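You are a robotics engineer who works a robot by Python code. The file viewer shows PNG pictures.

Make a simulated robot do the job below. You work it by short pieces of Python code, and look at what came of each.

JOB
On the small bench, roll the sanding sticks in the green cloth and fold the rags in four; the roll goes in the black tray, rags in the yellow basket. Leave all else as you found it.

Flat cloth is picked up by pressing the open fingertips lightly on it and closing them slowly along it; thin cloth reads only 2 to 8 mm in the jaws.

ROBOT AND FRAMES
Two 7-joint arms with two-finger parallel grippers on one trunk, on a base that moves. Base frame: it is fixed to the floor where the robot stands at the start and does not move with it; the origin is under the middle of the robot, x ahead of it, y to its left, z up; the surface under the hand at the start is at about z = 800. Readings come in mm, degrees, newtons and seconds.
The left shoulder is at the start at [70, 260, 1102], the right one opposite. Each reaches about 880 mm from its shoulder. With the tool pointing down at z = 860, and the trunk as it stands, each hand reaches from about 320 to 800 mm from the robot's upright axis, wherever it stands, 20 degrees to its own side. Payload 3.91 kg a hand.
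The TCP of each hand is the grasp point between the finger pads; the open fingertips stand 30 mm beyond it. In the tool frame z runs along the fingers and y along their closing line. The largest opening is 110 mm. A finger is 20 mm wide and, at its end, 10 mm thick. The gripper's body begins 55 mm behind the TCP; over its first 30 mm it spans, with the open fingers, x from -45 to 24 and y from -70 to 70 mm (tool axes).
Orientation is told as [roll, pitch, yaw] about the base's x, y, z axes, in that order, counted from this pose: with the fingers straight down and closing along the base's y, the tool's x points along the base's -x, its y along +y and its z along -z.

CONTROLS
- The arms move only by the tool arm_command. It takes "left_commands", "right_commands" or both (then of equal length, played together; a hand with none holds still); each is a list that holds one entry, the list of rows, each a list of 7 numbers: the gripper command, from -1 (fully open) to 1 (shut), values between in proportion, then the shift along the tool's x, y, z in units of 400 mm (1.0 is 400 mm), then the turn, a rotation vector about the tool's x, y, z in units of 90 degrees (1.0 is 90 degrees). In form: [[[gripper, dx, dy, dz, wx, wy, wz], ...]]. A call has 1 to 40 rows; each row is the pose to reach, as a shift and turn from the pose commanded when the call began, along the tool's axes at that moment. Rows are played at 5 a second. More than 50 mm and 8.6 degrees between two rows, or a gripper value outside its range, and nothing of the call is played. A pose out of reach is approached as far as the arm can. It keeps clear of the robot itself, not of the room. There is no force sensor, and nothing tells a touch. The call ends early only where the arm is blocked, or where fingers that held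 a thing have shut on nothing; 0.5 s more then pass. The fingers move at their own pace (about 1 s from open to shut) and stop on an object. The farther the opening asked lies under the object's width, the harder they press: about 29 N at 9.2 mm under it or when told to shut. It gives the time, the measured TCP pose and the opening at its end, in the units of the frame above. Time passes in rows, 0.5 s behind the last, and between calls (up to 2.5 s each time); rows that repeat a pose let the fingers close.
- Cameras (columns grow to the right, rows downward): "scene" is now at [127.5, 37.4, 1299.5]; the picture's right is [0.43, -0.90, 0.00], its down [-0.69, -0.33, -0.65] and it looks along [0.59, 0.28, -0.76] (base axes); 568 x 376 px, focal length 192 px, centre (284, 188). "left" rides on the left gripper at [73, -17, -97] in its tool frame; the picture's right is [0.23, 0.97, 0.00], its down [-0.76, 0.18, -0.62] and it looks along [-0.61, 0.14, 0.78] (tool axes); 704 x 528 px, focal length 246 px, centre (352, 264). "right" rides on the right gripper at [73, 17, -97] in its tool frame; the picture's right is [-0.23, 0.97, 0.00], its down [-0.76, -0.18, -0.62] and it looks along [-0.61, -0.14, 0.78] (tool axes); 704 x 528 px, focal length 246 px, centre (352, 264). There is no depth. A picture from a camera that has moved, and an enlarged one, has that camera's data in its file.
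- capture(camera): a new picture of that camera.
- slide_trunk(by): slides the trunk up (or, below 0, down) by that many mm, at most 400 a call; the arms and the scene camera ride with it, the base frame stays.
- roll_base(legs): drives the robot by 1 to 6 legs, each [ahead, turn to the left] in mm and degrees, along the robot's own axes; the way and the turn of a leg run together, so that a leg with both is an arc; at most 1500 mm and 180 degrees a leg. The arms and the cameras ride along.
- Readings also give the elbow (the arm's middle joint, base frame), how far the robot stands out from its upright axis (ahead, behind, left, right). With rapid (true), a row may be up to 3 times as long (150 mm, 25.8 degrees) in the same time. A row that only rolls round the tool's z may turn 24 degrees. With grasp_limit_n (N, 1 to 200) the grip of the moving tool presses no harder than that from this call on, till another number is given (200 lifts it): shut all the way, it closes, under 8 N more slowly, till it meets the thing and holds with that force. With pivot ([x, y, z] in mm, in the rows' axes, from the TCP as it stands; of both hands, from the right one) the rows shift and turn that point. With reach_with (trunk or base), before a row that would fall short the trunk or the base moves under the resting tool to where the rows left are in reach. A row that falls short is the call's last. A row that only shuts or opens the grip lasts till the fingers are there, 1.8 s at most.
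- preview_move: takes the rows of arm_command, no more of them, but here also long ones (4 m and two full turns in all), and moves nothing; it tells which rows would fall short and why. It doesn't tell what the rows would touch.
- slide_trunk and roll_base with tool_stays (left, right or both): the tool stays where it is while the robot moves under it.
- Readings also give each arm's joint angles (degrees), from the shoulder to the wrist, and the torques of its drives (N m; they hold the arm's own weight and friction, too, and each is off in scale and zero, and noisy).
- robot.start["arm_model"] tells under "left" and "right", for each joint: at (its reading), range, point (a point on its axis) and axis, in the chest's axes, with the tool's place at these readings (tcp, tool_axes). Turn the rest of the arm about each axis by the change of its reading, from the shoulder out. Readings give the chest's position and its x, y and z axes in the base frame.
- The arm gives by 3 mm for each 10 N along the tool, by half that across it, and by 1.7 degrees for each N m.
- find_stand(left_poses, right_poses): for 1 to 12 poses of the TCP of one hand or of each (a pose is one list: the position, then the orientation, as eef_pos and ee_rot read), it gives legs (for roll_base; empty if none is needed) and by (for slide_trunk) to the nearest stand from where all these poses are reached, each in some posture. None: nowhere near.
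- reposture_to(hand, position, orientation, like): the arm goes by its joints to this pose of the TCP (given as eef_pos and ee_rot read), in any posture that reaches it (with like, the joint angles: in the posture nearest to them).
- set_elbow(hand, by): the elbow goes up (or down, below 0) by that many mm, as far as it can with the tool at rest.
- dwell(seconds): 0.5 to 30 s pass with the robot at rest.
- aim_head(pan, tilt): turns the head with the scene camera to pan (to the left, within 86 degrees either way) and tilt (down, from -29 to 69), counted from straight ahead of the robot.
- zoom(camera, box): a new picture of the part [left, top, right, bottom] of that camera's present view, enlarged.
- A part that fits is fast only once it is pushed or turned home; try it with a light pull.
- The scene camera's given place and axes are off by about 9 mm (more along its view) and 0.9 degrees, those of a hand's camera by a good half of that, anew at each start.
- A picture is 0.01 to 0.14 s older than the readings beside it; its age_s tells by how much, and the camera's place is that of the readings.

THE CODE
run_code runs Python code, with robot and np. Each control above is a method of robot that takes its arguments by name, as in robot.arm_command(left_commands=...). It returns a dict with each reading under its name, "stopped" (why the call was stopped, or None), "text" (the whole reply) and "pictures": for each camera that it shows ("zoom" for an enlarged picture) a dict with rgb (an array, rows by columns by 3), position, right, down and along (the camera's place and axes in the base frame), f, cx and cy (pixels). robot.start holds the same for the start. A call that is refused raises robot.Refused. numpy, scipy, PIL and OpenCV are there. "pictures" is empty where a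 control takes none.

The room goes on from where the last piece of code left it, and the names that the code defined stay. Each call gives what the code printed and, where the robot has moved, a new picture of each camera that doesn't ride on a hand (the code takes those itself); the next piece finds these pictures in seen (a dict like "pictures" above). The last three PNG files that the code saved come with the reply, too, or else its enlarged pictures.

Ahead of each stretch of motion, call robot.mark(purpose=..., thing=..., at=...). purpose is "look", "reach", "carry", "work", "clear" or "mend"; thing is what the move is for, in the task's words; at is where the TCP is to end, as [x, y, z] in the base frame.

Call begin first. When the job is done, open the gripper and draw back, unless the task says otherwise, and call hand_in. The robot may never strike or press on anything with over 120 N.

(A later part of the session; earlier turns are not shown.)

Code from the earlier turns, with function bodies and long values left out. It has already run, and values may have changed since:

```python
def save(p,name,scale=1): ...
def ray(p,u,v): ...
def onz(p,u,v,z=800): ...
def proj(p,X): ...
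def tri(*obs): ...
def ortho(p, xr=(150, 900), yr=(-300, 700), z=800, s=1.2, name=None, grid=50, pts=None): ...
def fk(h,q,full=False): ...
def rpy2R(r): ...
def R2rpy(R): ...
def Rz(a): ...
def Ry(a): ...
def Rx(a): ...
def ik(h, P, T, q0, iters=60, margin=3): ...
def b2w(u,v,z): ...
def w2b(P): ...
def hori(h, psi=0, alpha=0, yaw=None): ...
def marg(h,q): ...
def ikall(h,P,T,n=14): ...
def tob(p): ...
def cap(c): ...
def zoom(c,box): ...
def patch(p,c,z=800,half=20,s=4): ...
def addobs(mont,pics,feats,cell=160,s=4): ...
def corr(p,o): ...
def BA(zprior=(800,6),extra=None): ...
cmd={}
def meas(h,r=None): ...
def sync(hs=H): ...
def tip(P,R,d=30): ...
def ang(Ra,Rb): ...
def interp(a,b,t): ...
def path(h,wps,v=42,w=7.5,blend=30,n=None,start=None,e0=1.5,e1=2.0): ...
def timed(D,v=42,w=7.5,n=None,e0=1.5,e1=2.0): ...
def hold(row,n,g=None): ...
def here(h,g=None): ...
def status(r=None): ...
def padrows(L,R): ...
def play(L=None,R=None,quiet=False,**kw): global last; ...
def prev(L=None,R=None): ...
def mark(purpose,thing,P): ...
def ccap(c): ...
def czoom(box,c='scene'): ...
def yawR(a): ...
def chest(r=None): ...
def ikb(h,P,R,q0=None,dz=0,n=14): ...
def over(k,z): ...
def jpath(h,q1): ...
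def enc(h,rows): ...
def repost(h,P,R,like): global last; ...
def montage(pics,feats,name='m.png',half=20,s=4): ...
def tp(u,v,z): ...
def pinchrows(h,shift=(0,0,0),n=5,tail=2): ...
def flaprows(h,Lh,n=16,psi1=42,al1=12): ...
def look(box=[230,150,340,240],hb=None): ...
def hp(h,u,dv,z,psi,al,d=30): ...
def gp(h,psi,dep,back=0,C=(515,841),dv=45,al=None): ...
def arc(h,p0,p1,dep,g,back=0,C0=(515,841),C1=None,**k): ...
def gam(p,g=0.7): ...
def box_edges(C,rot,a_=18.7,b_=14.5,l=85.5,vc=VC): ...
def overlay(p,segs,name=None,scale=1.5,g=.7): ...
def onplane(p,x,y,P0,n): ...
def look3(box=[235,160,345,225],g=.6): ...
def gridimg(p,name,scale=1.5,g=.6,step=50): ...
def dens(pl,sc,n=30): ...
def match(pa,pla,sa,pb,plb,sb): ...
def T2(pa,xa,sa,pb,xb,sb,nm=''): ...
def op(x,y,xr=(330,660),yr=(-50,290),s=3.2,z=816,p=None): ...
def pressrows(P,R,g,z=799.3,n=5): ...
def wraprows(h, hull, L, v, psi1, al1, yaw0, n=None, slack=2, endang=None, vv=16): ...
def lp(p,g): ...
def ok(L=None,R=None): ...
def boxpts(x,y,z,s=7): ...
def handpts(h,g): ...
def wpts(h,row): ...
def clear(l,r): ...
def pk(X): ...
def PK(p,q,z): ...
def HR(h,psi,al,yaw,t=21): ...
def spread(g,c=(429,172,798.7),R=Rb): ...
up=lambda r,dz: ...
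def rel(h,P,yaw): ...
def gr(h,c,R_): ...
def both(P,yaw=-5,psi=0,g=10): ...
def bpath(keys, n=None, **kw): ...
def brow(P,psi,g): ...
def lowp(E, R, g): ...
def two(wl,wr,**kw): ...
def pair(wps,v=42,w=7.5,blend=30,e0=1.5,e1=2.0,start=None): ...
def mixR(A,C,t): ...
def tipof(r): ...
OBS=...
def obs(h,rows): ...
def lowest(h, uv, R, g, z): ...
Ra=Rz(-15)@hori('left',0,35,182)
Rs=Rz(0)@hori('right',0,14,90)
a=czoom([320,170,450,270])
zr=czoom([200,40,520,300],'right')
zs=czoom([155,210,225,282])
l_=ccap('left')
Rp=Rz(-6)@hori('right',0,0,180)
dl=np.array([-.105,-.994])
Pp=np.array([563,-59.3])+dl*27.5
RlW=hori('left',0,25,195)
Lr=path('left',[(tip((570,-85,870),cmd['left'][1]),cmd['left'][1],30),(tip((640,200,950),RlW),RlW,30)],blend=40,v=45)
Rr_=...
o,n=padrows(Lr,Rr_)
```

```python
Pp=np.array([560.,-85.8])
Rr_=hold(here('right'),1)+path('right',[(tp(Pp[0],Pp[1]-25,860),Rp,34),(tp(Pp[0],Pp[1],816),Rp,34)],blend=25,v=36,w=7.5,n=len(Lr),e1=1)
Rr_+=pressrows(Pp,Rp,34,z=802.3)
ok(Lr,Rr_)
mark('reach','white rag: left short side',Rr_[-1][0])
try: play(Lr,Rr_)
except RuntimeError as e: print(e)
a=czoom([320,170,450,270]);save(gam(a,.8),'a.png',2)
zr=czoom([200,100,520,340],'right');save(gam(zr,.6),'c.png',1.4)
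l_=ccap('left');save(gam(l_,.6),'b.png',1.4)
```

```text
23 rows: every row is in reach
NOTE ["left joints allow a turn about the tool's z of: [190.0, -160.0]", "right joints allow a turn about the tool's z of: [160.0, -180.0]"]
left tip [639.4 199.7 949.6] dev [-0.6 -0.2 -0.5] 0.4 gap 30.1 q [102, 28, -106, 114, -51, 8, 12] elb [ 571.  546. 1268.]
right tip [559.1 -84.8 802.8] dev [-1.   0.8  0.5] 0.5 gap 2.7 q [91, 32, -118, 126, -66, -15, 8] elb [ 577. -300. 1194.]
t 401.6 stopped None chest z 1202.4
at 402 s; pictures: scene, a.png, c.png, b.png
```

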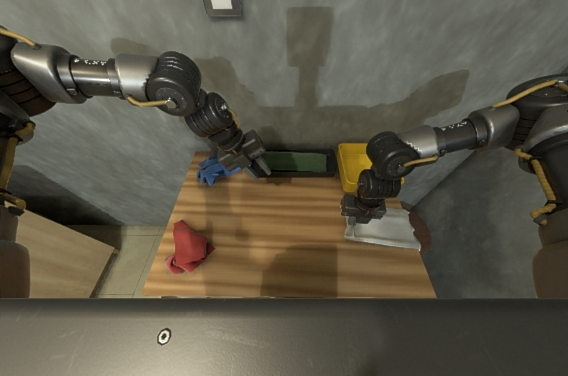

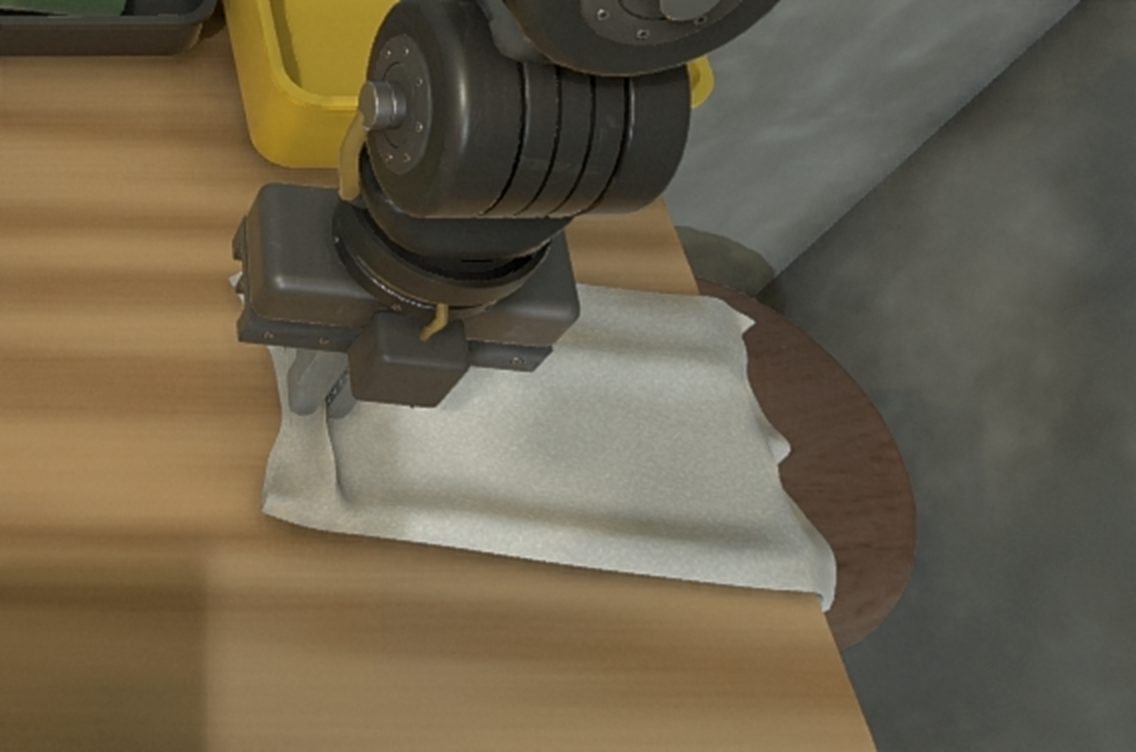

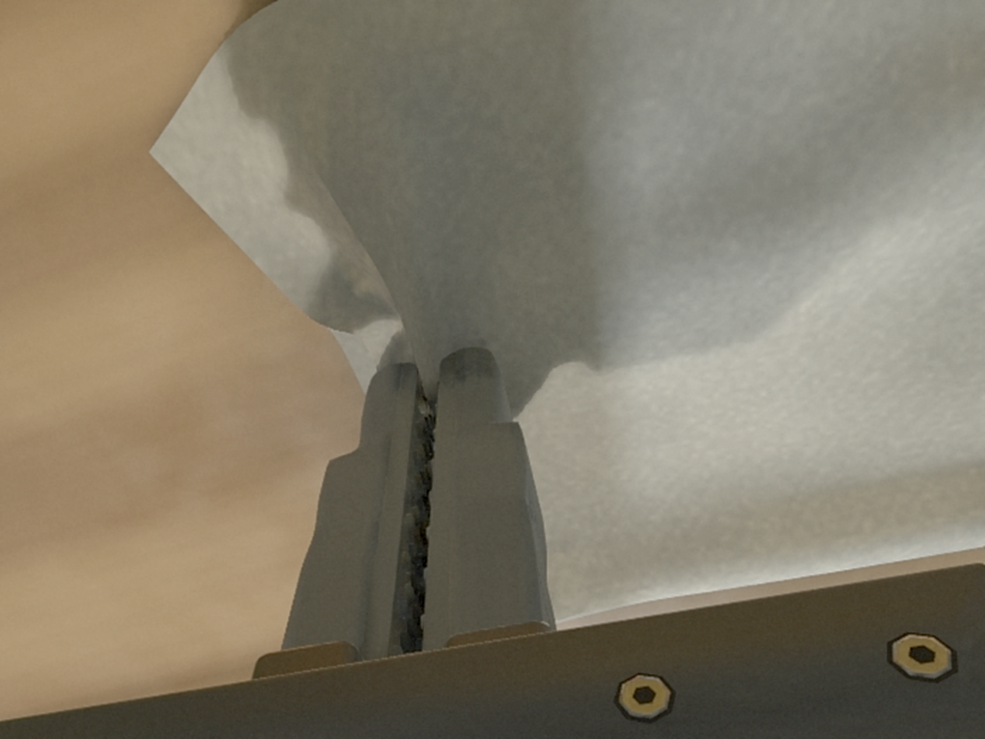

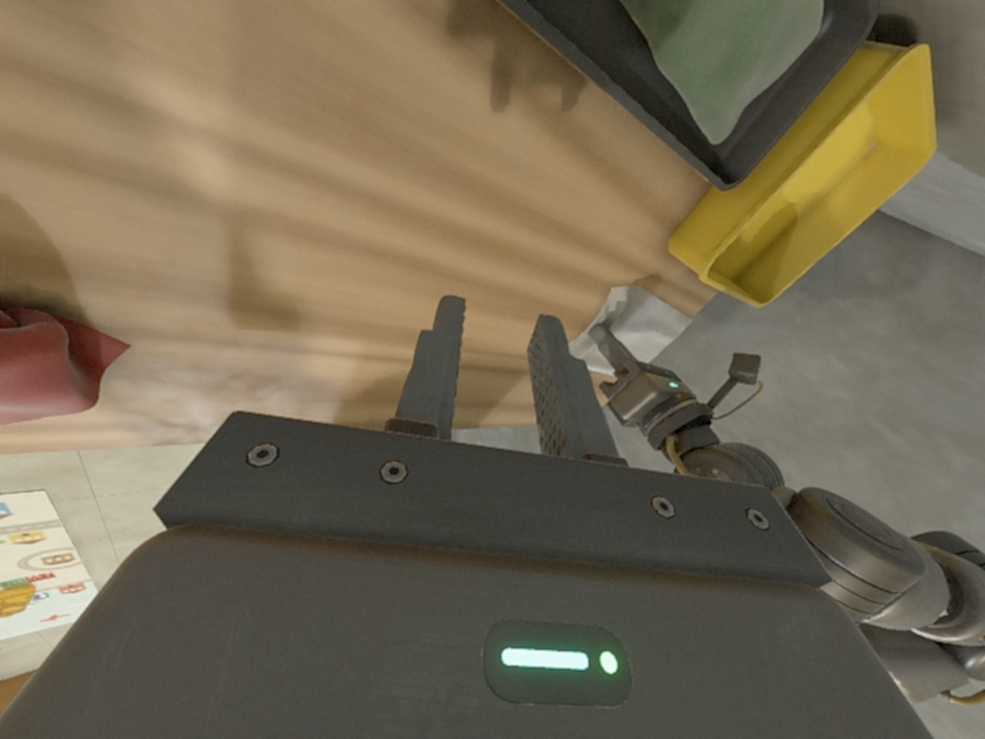

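```python
zl=czoom([395,190,500,290],'left');save(gam(zl,.7),'b.png',1.6)
zr=czoom([260,160,400,290],'right');save(gam(zr,.6),'c.png',1.6)
a=czoom([330,195,380,250]);save(gam(a,.8),'a.png',2)
```

```text
at 402 s; pictures: b.png, c.png, a.png
```

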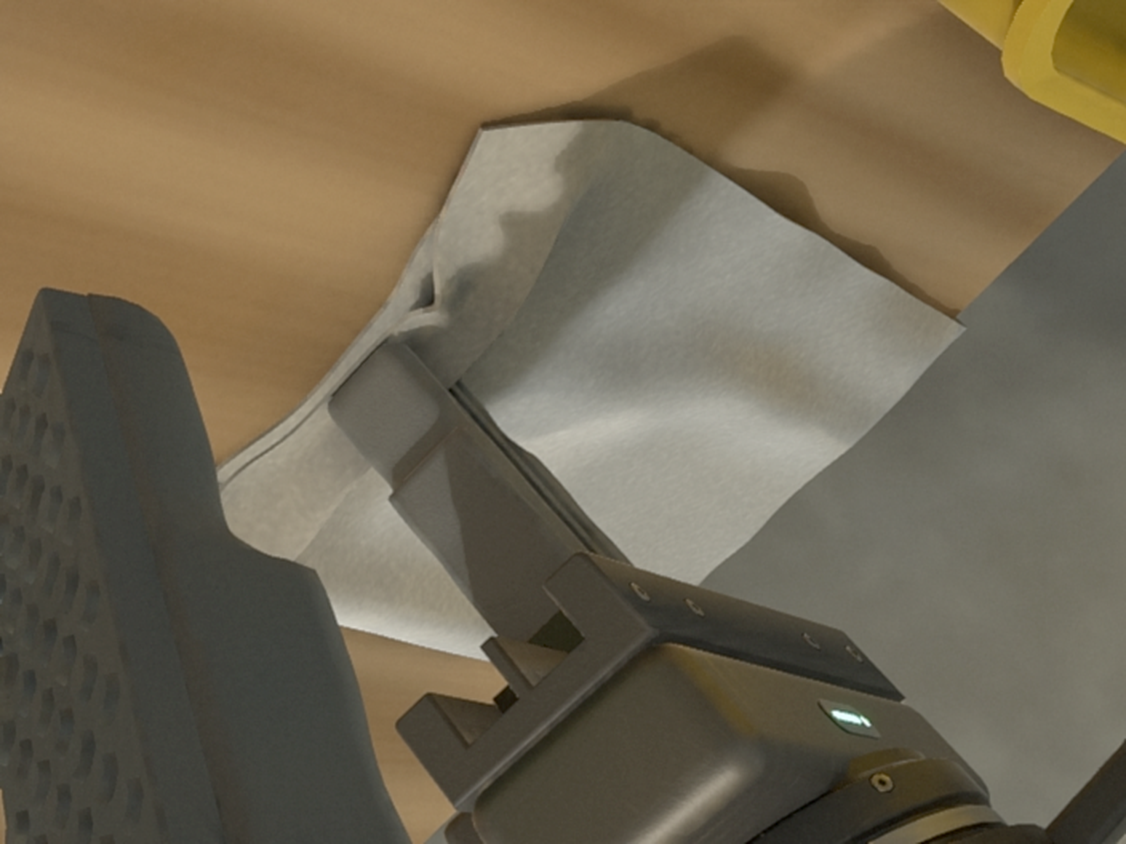

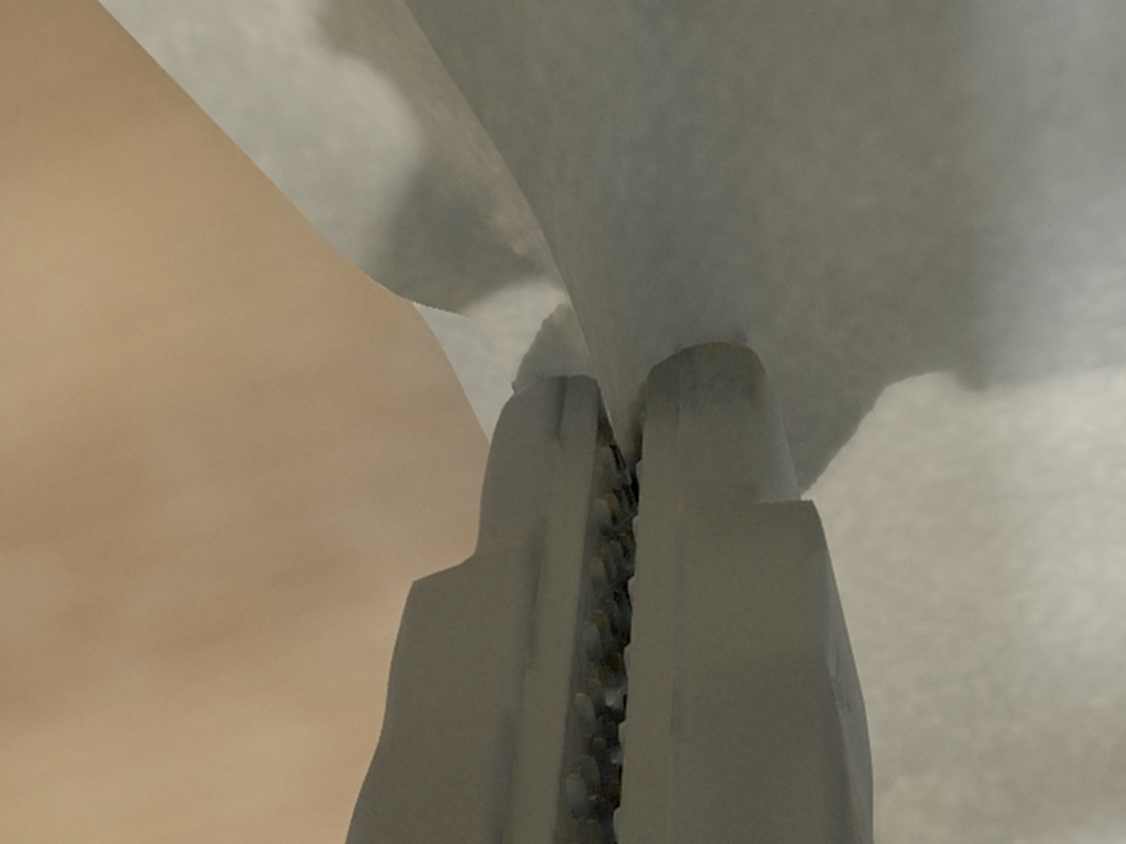

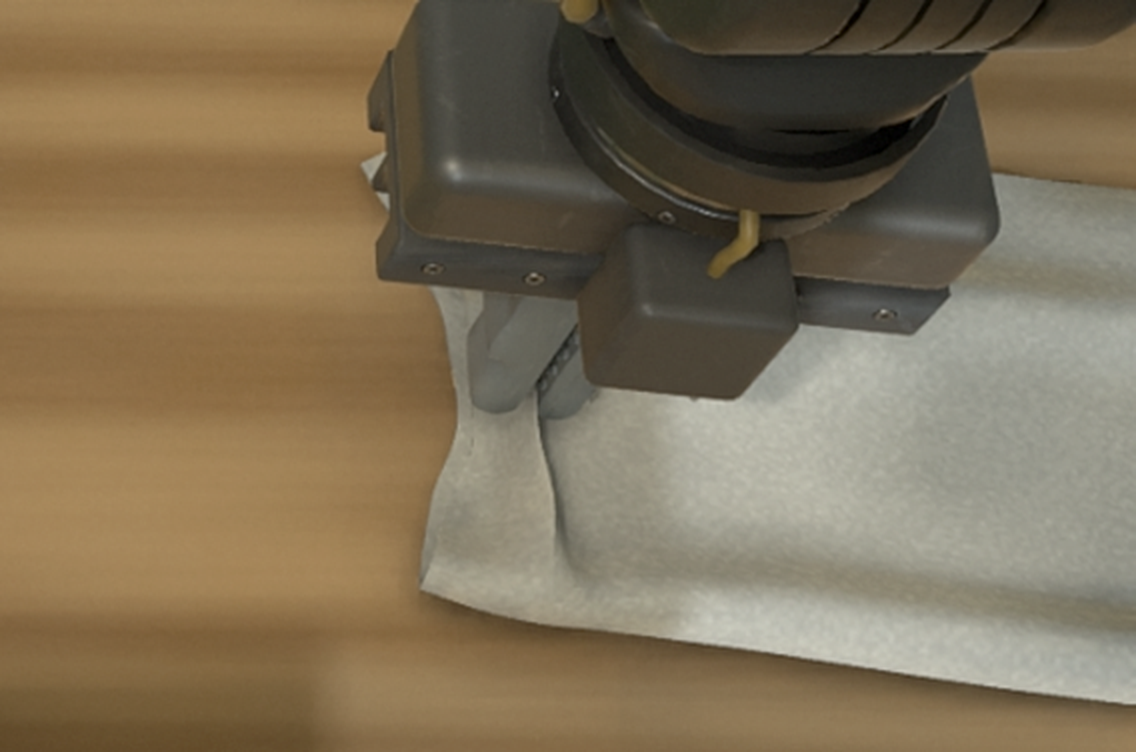

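```python
Rq=lambda al:Rz(-7)@hori('right',0,al,180)
Rr_=path('right',[(tip((558,-90,838),Rq(2)),Rq(2),0),(tip((553,-135,875),Rq(14)),Rq(14),0),(tip((547,-192,877),Rq(30)),Rq(30),0),(tip((542,-236,848),Rq(42)),Rq(42),0)],v=24,w=6,blend=25)
ok(None,Rr_)
mark('work','white rag: second fold',Rr_[-1][0])
try: play(None,Rr_)
except RuntimeError as e: print(e)
a=czoom([350,185,440,260]);save(gam(a,.8),'a.png',2)
zr=czoom([150,60,550,360],'right');save(gam(zr,.6),'c.png',1.5)
zl=czoom([430,180,540,270],'left');save(gam(zl,.7),'b.png',1.3)
```

```text
11 rows: every row is in reach
NOTE ["right joints allow a turn about the tool's z of: [220.0, -120.0]"]
left tip [639.5 199.5 949.5] dev [-0.4 -0.5 -0.5] 0.4 gap 30.1 q [102, 28, -106, 114, -51, 8, 12] elb [ 571.  546. 1268.]
right tip [ 540.6 -235.9  845.7] dev [-1.4 -0.  -2.4] 0.3 gap 2.6 q [85, 84, -114, 114, -39, 23, -52] elb [ 313. -502. 1184.]
t 404.3 stopped None chest z 1202.4
at 405 s; pictures: scene, a.png, c.png, b.png
```

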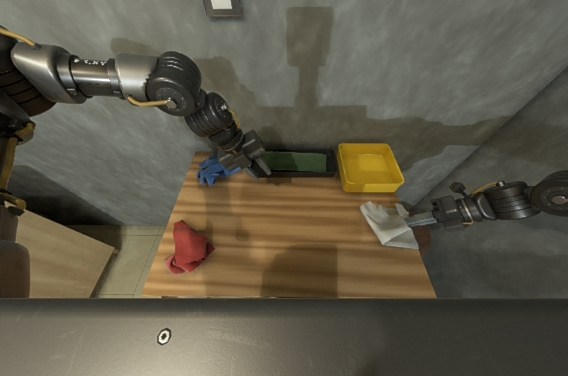

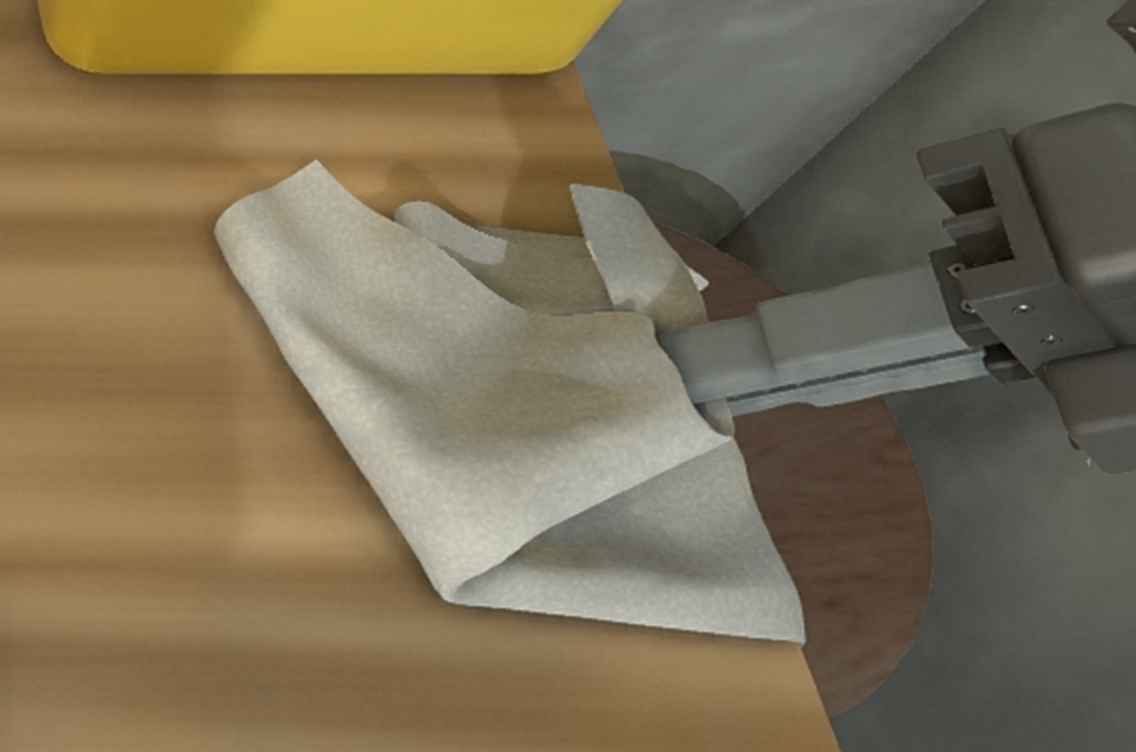

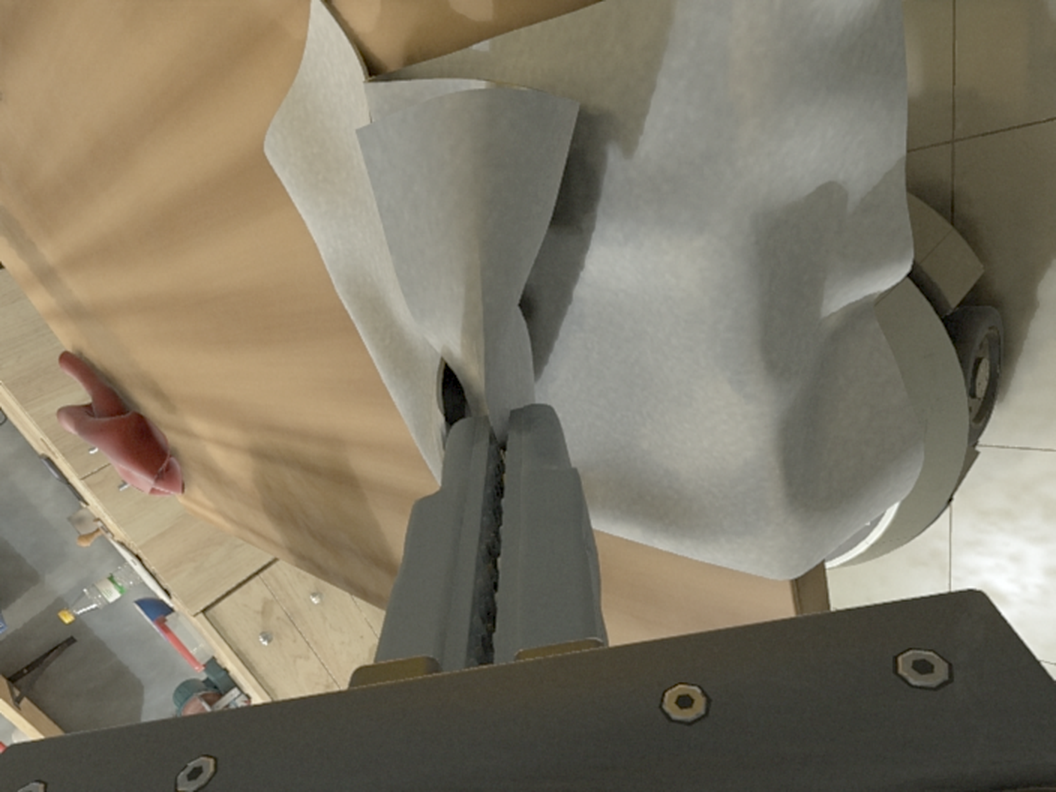

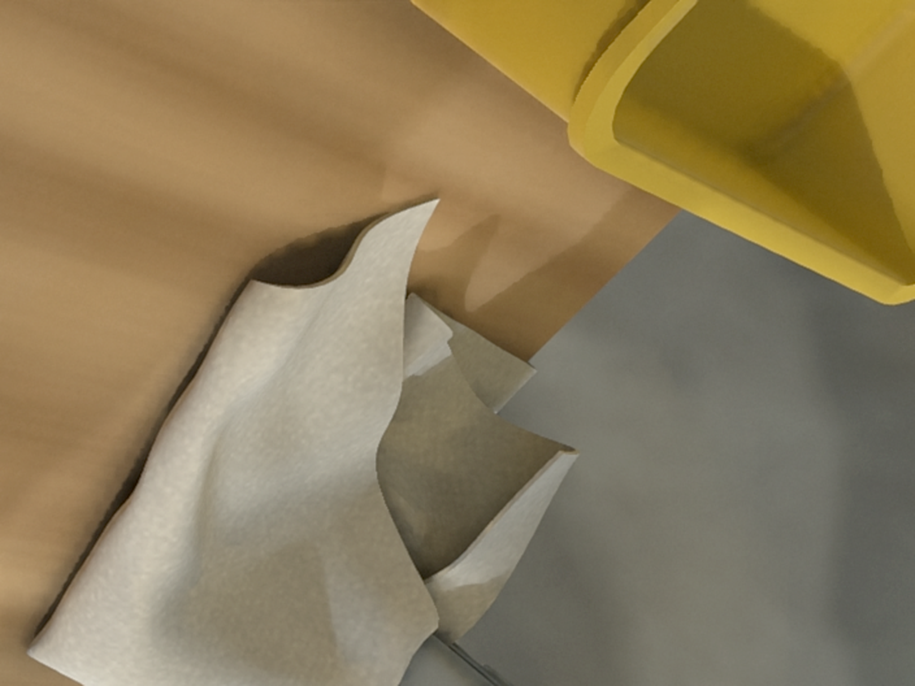

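```python
r_=ccap('right');save(gam(r_,.6),'c.png',1.6)
T2(a,(318,160),2,zl,(439,199),1.3,'outer corner');T2(a,(217,230),2,zl,(250,280),1.3,'outer fold');T2(a,(570,184),2,zl,(578,452),1.3,'inner corner');T2(a,(570,184),2,zr,(356,129),1.5,'inner corner')
T2(a,(447,600),2,zl,(30,655),1.3,'near fold');T2(a,(397,210),2,zl,(410,295),1.3,'inner fold')
```

```text
outer corner [ 643.4 -166.2  802.3] 0.4
outer fold [ 611.7 -122.2  805.6] 1.7
inner corner [ 610.5 -225.   846.4] 1.3
inner corner [ 609.4 -224.4  845.8] 0.1
near fold [ 485.5 -167.6  804.4] 0.0
inner fold [ 620.6 -186.5  804.7] 1.8
at 405 s; pictures: c.png
```

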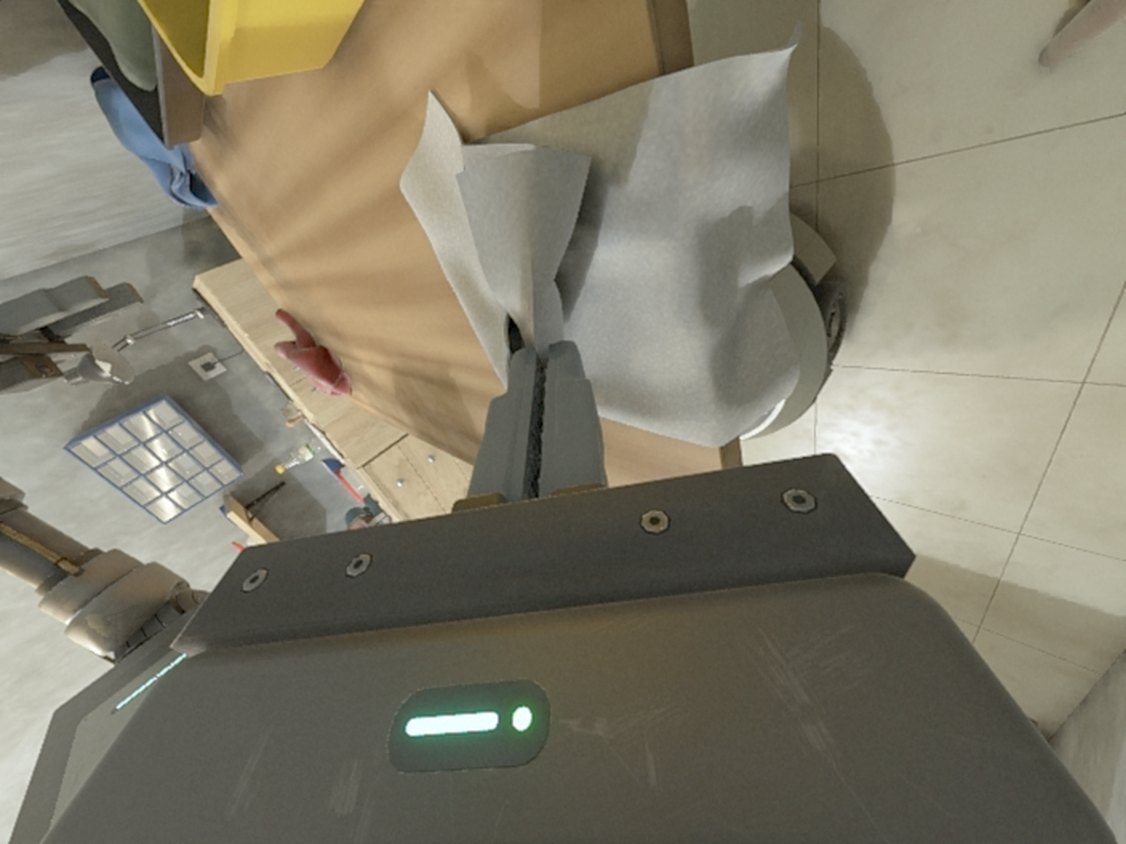

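```python
def onv(p,x,y,v):
    o,d=ray(p,x,y);return o+d*(v-o[1])/d[1]
print(r_['position'])
for q in [(797,45),(787,75),(790,200),(793,258),(768,282),(798,375),(775,415),(725,446)]:
    print(q,[onv(r_,q[0]/1.6,q[1]/1.6,v).round() for v in (-280,-290,-297)])
T2(a,(707,285),2,r_,(797,45),1.6,'tip')
for q in [(650,78),(700,64),(745,55)]: print(q,onz(r_,q[0]/1.6,q[1]/1.6,803))
for q in [(478,140),(560,110)]: print(q,onz(r_,q[0]/1.6,q[1]/1.6,804))
```

```text
[ 601.47228417 -349.28443279  929.15555114]
(797, 45) [array([ 608., -280.,  720.]), array([ 607., -290.,  750.]), array([ 606., -297.,  771.])]
(787, 75) [array([ 600., -280.,  731.]), array([ 600., -290.,  759.]), array([ 601., -297.,  779.])]
(790, 200) [array([ 558., -280.,  730.]), array([ 564., -290.,  759.]), array([ 568., -297.,  779.])]
(793, 258) [array([ 532., -280.,  728.]), array([ 542., -290.,  757.]), array([ 549., -297.,  777.])]
(768, 282) [array([ 533., -280.,  756.]), array([ 543., -290.,  781.]), array([ 550., -297.,  799.])]
(798, 375) [array([ 466., -280.,  723.]), array([ 486., -290.,  753.]), array([ 499., -297.,  774.])]
(775, 415) [array([ 462., -280.,  756.]), array([ 482., -290.,  781.]), array([ 496., -297.,  799.])]
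(725, 446) [array([ 483., -280.,  808.]), array([ 500., -290.,  826.]), array([ 512., -297.,  838.])]
tip [ 606.1 -300.6  782.3] 0.1
(650, 78) [ 612.32148785 -270.01656692  803.        ]
(700, 64) [ 610.12707251 -284.81642836  803.        ]
(745, 55) [ 607.7858654  -296.11934335  803.        ]
(478, 140) [ 620.17656567 -187.1895732   804.        ]
(560, 110) [ 615.70490303 -235.37099603  804.        ]
at 405 s; pictures: none, as the robot has not moved
```

```python
Rr_=path('right',[(tip((538,-261,821),Rq(46)),Rq(46),0)],v=14,w=4,e0=1,e1=1.5)
Rr_+=[(tip((538,-262,823),Rq(46)),Rq(46),16),(tip((537,-268,828),Rq(46)),Rq(46),28)]
n0=len(Rr_)
Rm=hori('right',0,25,205)
Rr_+=path('right',[(tip((534,-300,846),Rq(46)),Rq(46),28),(tip((565,-275,895),Rm),Rm,28)],start=Rr_[-1],v=26,w=7.5,blend=20,e0=.5)
print(obs('right',Rr_));ok(None,Rr_)
mark('work','white rag: lay the folded side down and let go',Rr_[n0-1][0])
try: play(None,Rr_)
except RuntimeError as e: print(e)
a=czoom([350,185,440,260]);save(gam(a,.8),'a.png',2)
r_=ccap('right');save(gam(r_,.6),'c.png',1.6)
zl=czoom([430,180,540,270],'left');save(gam(zl,.7),'b.png',1.3)
```

```text
{'basket': 87.6, 'tray': 252.2, 'bench': 9.8, 'wall': 224.6}
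15 rows: every row is in reach
NOTE ["right joints allow a turn about the tool's z of: [250.0, -90.0]"]
left tip [639.6 199.3 949.4] dev [-0.3 -0.6 -0.6] 0.4 gap 30.1 q [102, 28, -106, 114, -51, 8, 12] elb [ 571.  546. 1268.]
right tip [ 563.4 -274.8  892.6] dev [-1.6  0.2 -2.4] 0.1 gap 28.5 q [101, 78, -112, 114, -64, 18, -77] elb [ 347. -493. 1211.]
t 408.4 stopped None chest z 1202.3
at 408 s; pictures: scene, a.png, c.png, b.png
```

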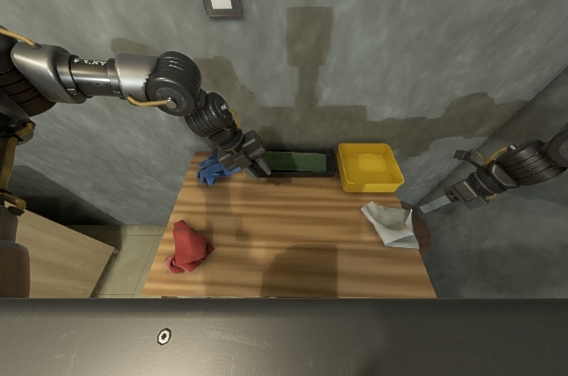

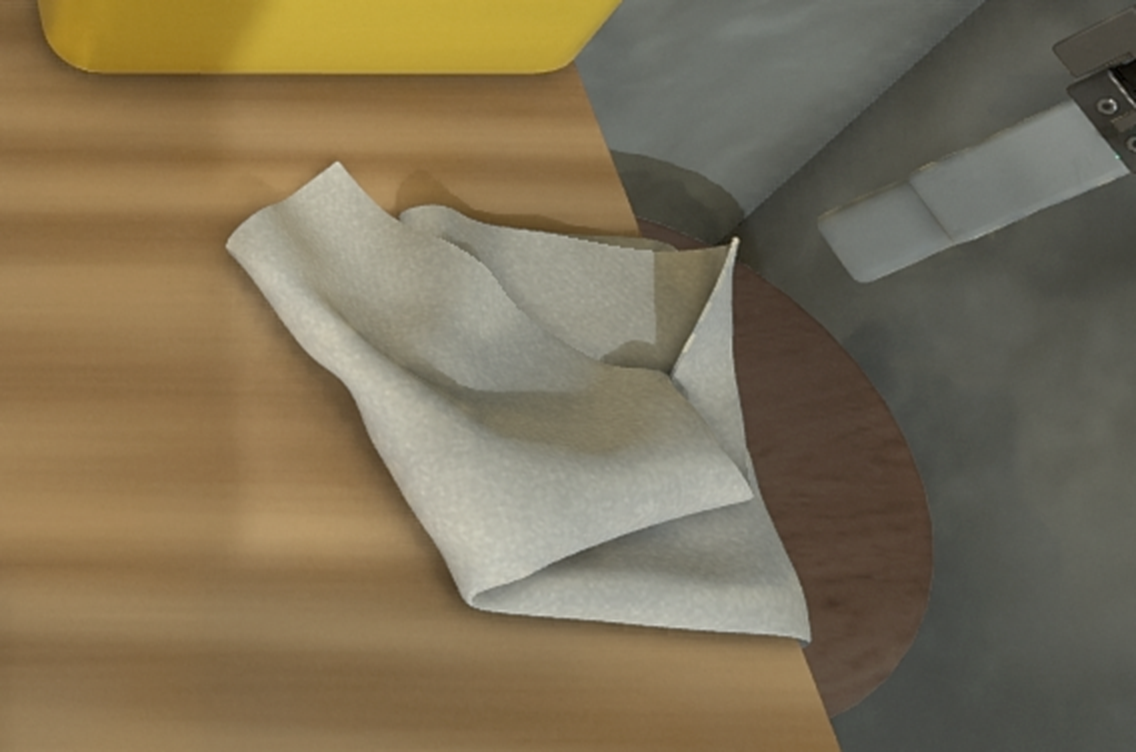

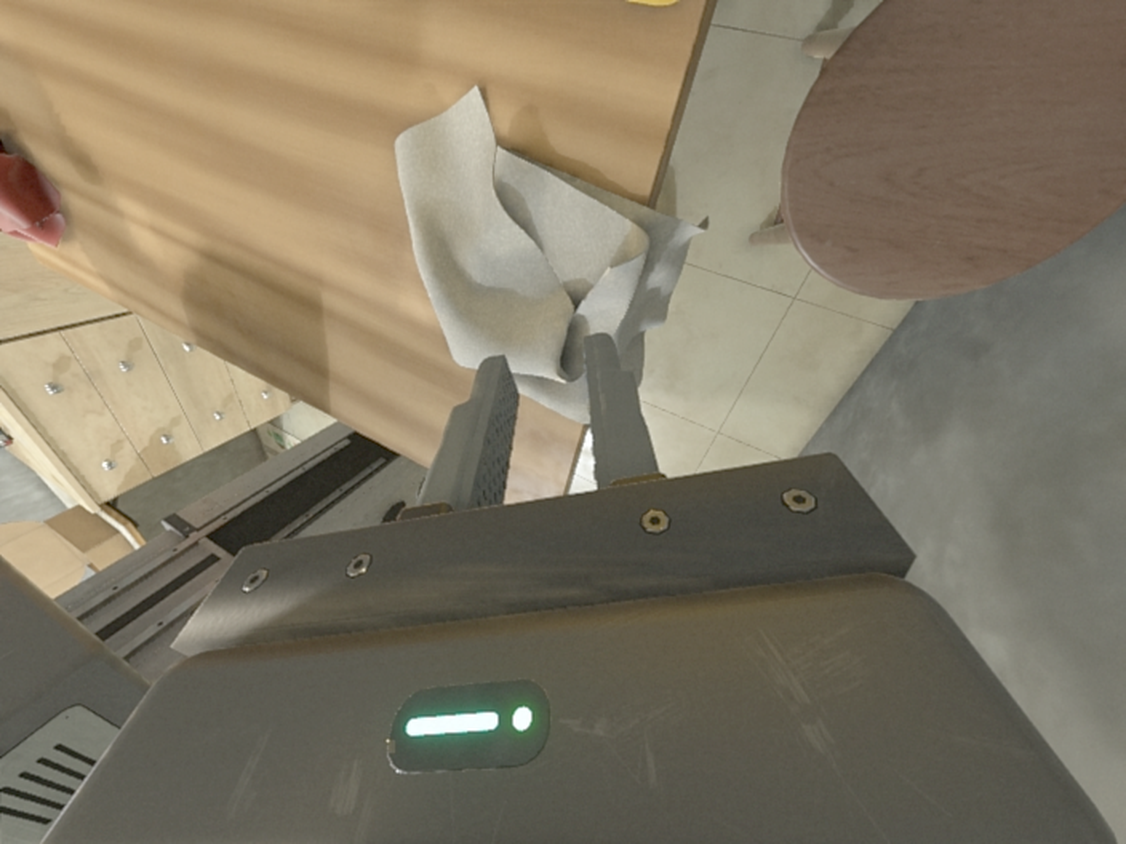

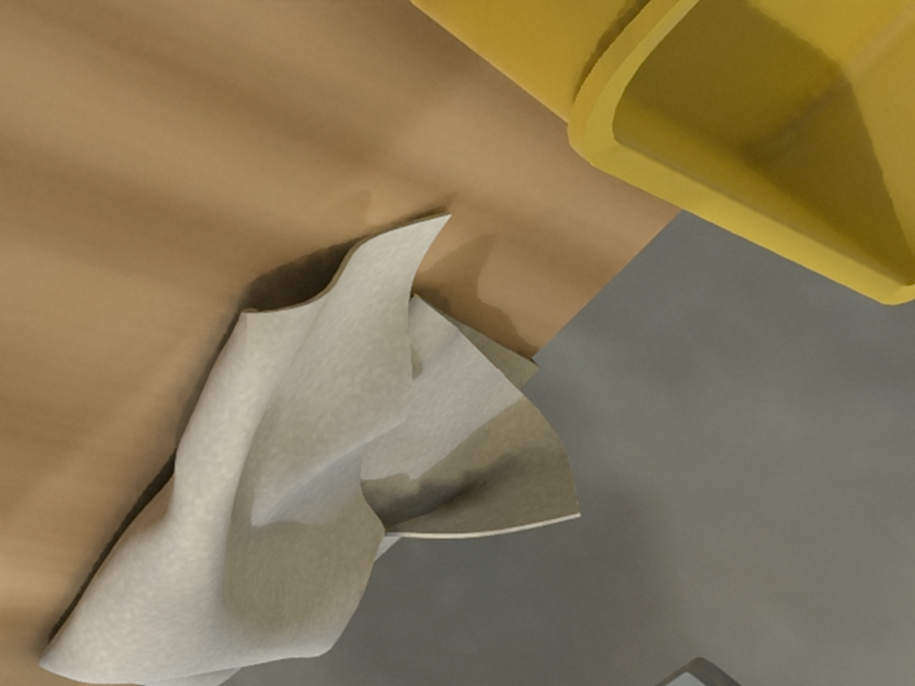

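```python
zr=czoom([225,45,460,270],'right');save(gam(zr,.6),'c.png',1.7)
T2(a,(338,162),2,zl,(451,214),1.3,'outer corner');T2(a,(227,246),2,zl,(243,312),1.3,'outer fold');T2(a,(737,238),2,zl,(580,515),1.3,'inner corner')
T2(a,(470,603),2,zl,(40,662),1.3,'near fold');T2(a,(752,497),2,zl,(330,650),1.3,'near end');T2(a,(672,376),2,zl,(386,533),1.3,'junction')
```

```text
outer corner [ 641.7 -172.3  803.9] 0.3
outer fold [ 604.6 -123.6  808.4] 1.0
inner corner [ 591.4 -273.4  842.1] 0.7
near fold [ 484.1 -173.6  805.2] 0.4
near end [ 515.3 -263.   822.5] 3.0
junction [ 555.8 -254.5  814.7] 0.5
at 408 s; pictures: c.png
```

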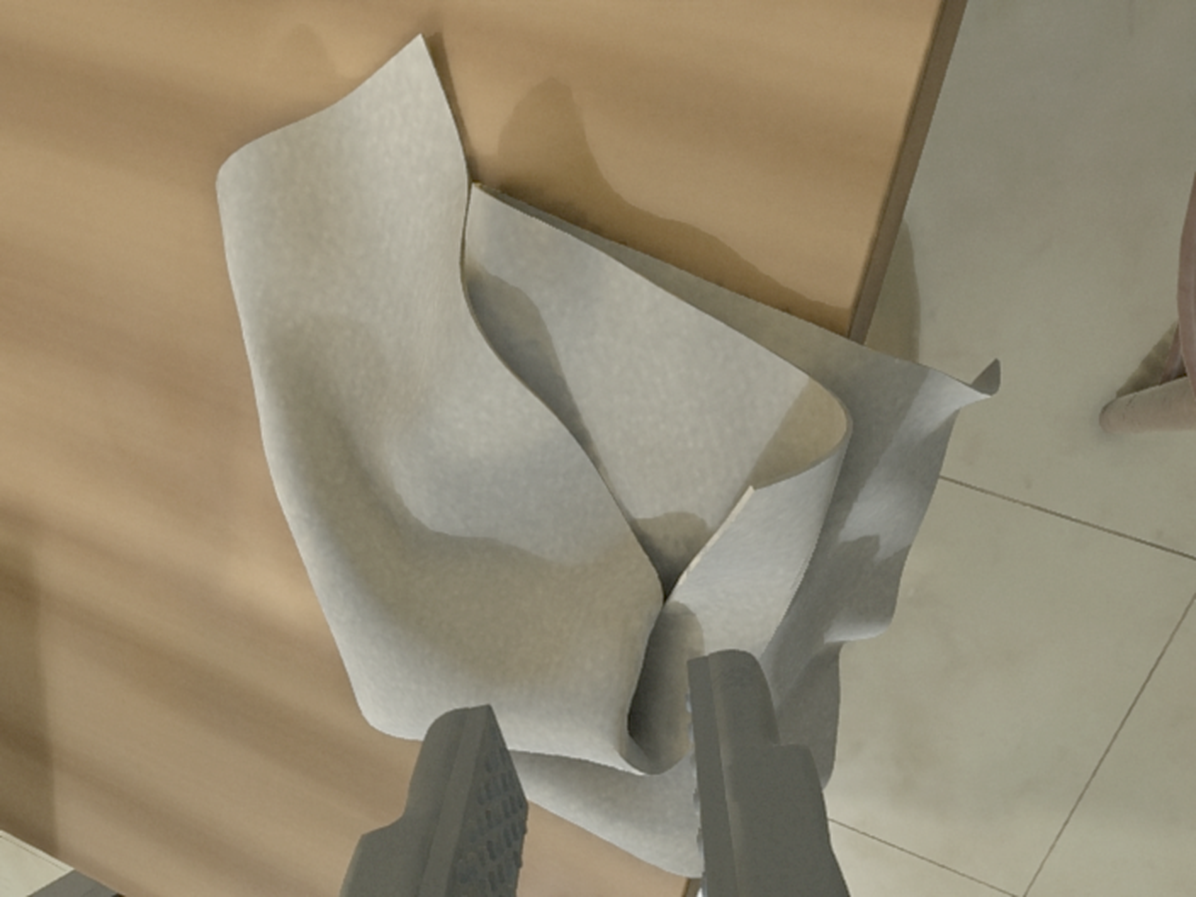

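```python
for q in [(800,452),(860,375),(918,300)]: print(onz(r_,q[0]/1.6,q[1]/1.6,0).round())
am=robot.start['arm_model']['right'];print({k:(v if k!='joints' else None) for k,v in am.items()} if isinstance(am,dict) else am)
try:
    for j in am['joints']: print(j)
except Exception as e: print(e)
```

```text
[  71. -677.   -0.]
[ 313. -677.    0.]
[ 491. -676.    0.]
{'at': [141.9, -10.42, -131.68, 100.55, -29.54, 41.75, -155.21], 'range': [[-66.0, 170.0], [-23.0, 147.0], [-147.0, 147.0], [2.0, 144.0], [-84.0, 84.0], [-115.0, 115.0], [-172.0, 172.0]], 'point': [[69.9, -188.1, 0.0], [69.9, -260.4, 0.0], [138.7, -239.9, 87.9], [313.1, -169.3, 276.9], [408.7, 0.3, 146.9], [455.7, 21.8, 89.1], [455.8, 21.7, 34.1]], 'axis': [[0.0, -1.0, -0.0003], [0.787, 0.0002, -0.6169], [0.6067, 0.1806, 0.7741], [-0.662, 0.654, 0.3663], [0.6771, 0.312, 0.6665], [-0.4174, 0.9087, -0.0014], [0.0014, -0.001, -1.0]], 'slides': [False, False, False, False, False, False, False], 'tcp': [456.0, 21.6, -100.9], 'tool_axes': [[-1.0, 0.0021, -0.0014], [0.0021, 1.0, -0.001], [0.0014, -0.001, -1.0]]}
'joints'
at 408 s; pictures: none, as the robot has not moved
```

```python
OBS['rwall']=((-500,-900,0),(1000,-675,2000))
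Rg=Rz(-3)@hori('right',0,60,180)
zr0=zr
Rr_=path('right',[(lowp((545,-338,815),mixR(cmd['right'][1],Rg,.75),44),mixR(cmd['right'][1],Rg,.75),44),(lowp((538,-322,772),Rg,44),Rg,44)],v=30,w=7.5,blend=25)
print(obs('right',Rr_));ok(None,Rr_)
mark('mend','white rag: reach for its right short side',Rr_[-1][0])
play(None,Rr_)
zr=czoom([150,40,550,340],'right');save(gam(zr,.6),'c.png',1.6)
```

```text
{'basket': 88.1, 'tray': 267.0, 'bench': 26.9, 'wall': 225.5, 'rwall': 52.5}
8 rows: every row is in reach
NOTE ["right joints allow a turn about the tool's z of: [270.0, -120.0]"]
left tip [639.6 199.3 949.4] dev [-0.3 -0.6 -0.6] 0.4 gap 30.1 q [102, 28, -106, 114, -51, 8, 12] elb [ 571.  546. 1268.]
right tip [ 535.9 -310.5  788.4] dev [-2.5  0.4 -2.8] 0.5 gap 43.5 q [66, 76, -115, 81, -24, 60, -69] elb [ 345. -489. 1144.]
t 410.4 stopped None chest z 1202.3
at 410 s; pictures: scene, c.png
```

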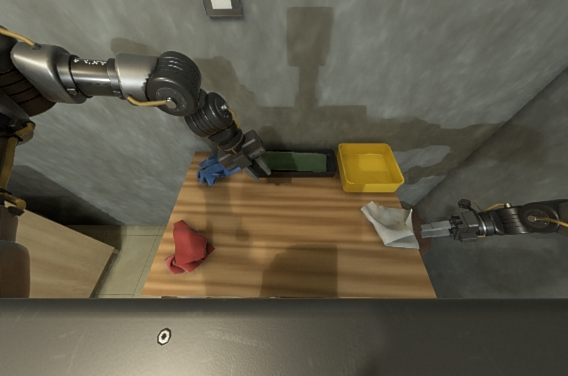

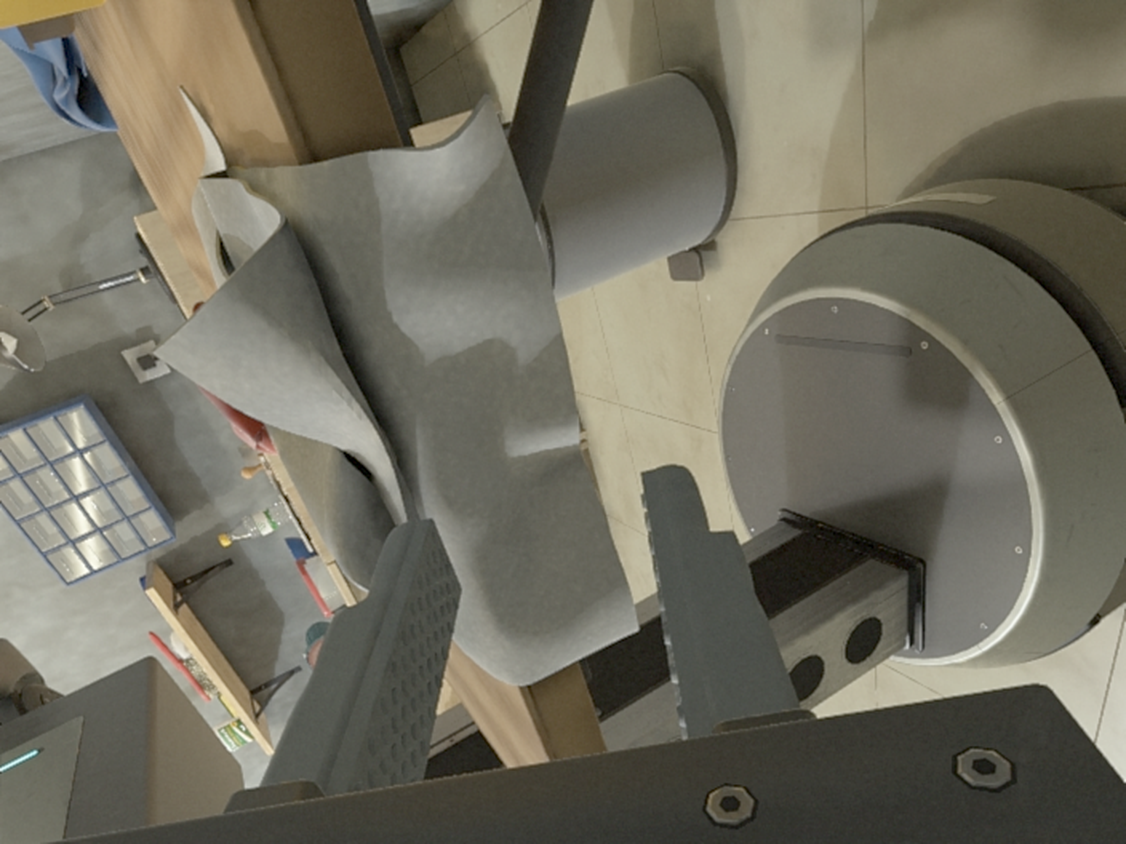

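```python
T2(zr,(486,96),1.6,zr0,(997,359),1.7,'far tip');T2(zr,(579,443),1.6,zr0,(889,626),1.7,'ripple');T2(zr,(638,630),1.6,zr0,(830,780),1.7,'near end')
match(zr,[(520,180),(555,300),(570,380),(590,480),(610,550)],1.6,zr0,[(985,395),(955,420),(935,490),(905,560),(890,625),(840,645),(838,720),(830,780)],1.7)
print(onv(zr,360/1.6,0,-274.5),onv(zr,600/1.6,740/1.6,-274.5))
```

```text
far tip [ 612.4 -298.   770.5] 0.1
ripple [ 548.1 -297.3  770. ] 1.7
near end [ 496.5 -298.9  767.7] 4.9
(np.float64(520.0), np.float64(180.0)) [ 598.7 -294.1  766.4] 0.1 (957, 418)
(np.float64(555.0), np.float64(300.0)) [ 576.5 -294.9  766. ] 0.3 (924, 516)
(np.float64(570.0), np.float64(380.0)) [ 559.9 -295.4  767.6] 0.1 (900, 584)
(np.float64(590.0), np.float64(480.0)) [ 532.6 -288.4  766.1] 0.0 (839, 670)
(np.float64(610.0), np.float64(550.0)) [ 514.8 -294.2  768.4] 0.2 (836, 738)
[ 632.49588843 -274.5         779.34124133] [ 437.51624581 -274.5         781.53105927]
at 410 s; pictures: none, as the robot has not moved
```

```python
dv=np.array([2.5,0,2.5])
E=[((547,-310,757),44),((547,-290,750),44),((547,-271,749),44),((547,-267,754),42),((547,-272,763),38),((547,-279.5,775),34),((547,-286,789),30),((547,-290,798),26),((547,-290,798),26)]
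Rr_=[(lowp(np.array(e)+dv,Rg,g),Rg,g) for e,g in E]
print([round(obs('right',[(r[0]-dv,r[1],r[2])])['bench'],1) for r in Rr_]);
OBS['bench']=((344,-274.5,779),(890,529,800.3));print([round(obs('right',[(r[0]-dv,r[1],r[2])])['bench'],1) for r in Rr_])
# anything under the slab near its right edge?
save(gam(czoom([230,0,480,200],'right'),.5),'b.png',1.3)
```

```text
[8.7, -7.0, -13.2, -9.9, -4.4, 4.1, 11.0, 15.0, 15.0]
[8.7, -7.0, -9.5, -9.9, -4.4, 4.1, 11.0, 15.0, 15.0]
at 410 s; pictures: b.png
```

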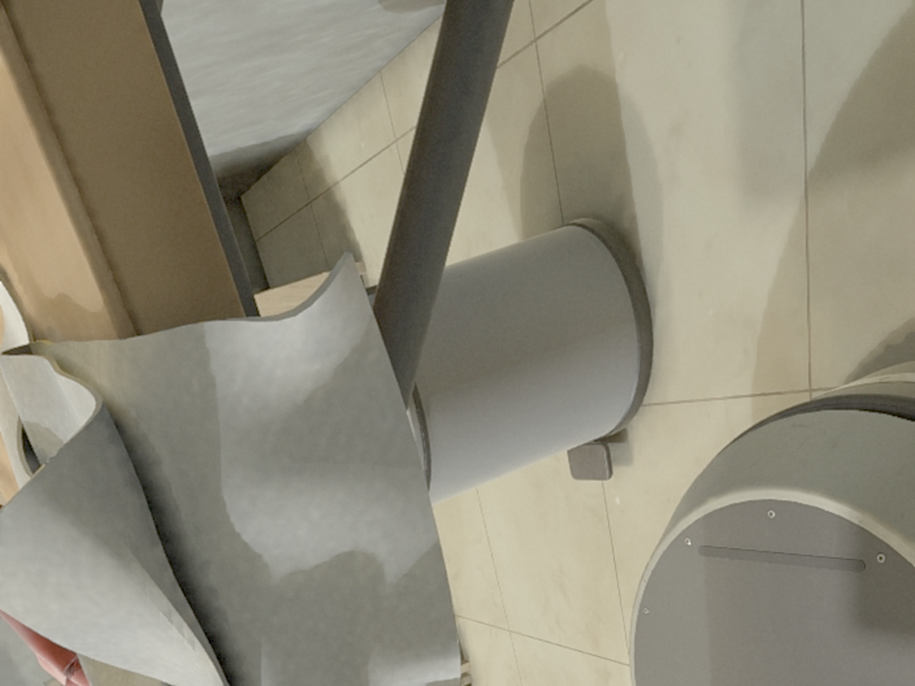

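```python
Rg=Rz(-3)@hori('right',0,84,180)
Rr_=path('right',[(lowp(np.array((547,-305,752))+dv,Rg,74),Rg,74),(lowp(np.array((547,-271,753))+dv,Rg,74),Rg,74)],v=22,w=7.5,blend=10,e1=1)
E=[((547,-270.5,762),68),((547,-280,772),58),((547,-288,784),46),((547,-293,794),36),((547,-294.5,799),26),((547,-294.5,799),26)]
Rr_+=[(lowp(np.array(e)+dv,Rg,g),Rg,g) for e,g in E]
print([round(obs('right',[(r[0]-dv,r[1],r[2])])['bench'],1) for r in Rr_],obs('right',Rr_));ok(None,Rr_)
mark('mend','white rag: take its right short side',Rr_[-1][0])
play(None,Rr_)
zr=czoom([180,60,500,320],'right');save(gam(zr,.6),'c.png',1.6)
a=czoom([380,195,450,255]);save(gam(a,.8),'a.png',1.6)
```

```text
[27.4, 29.2, 31.0, 30.7, 26.0, 25.4, 16.5, 8.6, 13.0, 18.0, 19.5, 19.5] {'basket': 103.3, 'tray': 266.7, 'bench': 6.7, 'wall': 254.2, 'rwall': 38.9}
12 rows: every row is in reach
NOTE ["right joints allow a turn about the tool's z of: [230.0, -190.0]"]
left tip [639.5 199.4 949.4] dev [-0.4 -0.6 -0.6] 0.4 gap 30.1 q [102, 28, -106, 114, -51, 8, 12] elb [ 571.  546. 1268.]
right tip [ 547.3 -292.7  812.3] dev [-2.2  0.4 -2.3] 0.4 gap 26.1 q [40, 69, -91, 67, -6, 85, -56] elb [ 347. -471. 1078.]
t 413.1 stopped None chest z 1202.3
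at 413 s; pictures: scene, c.png, a.png
```

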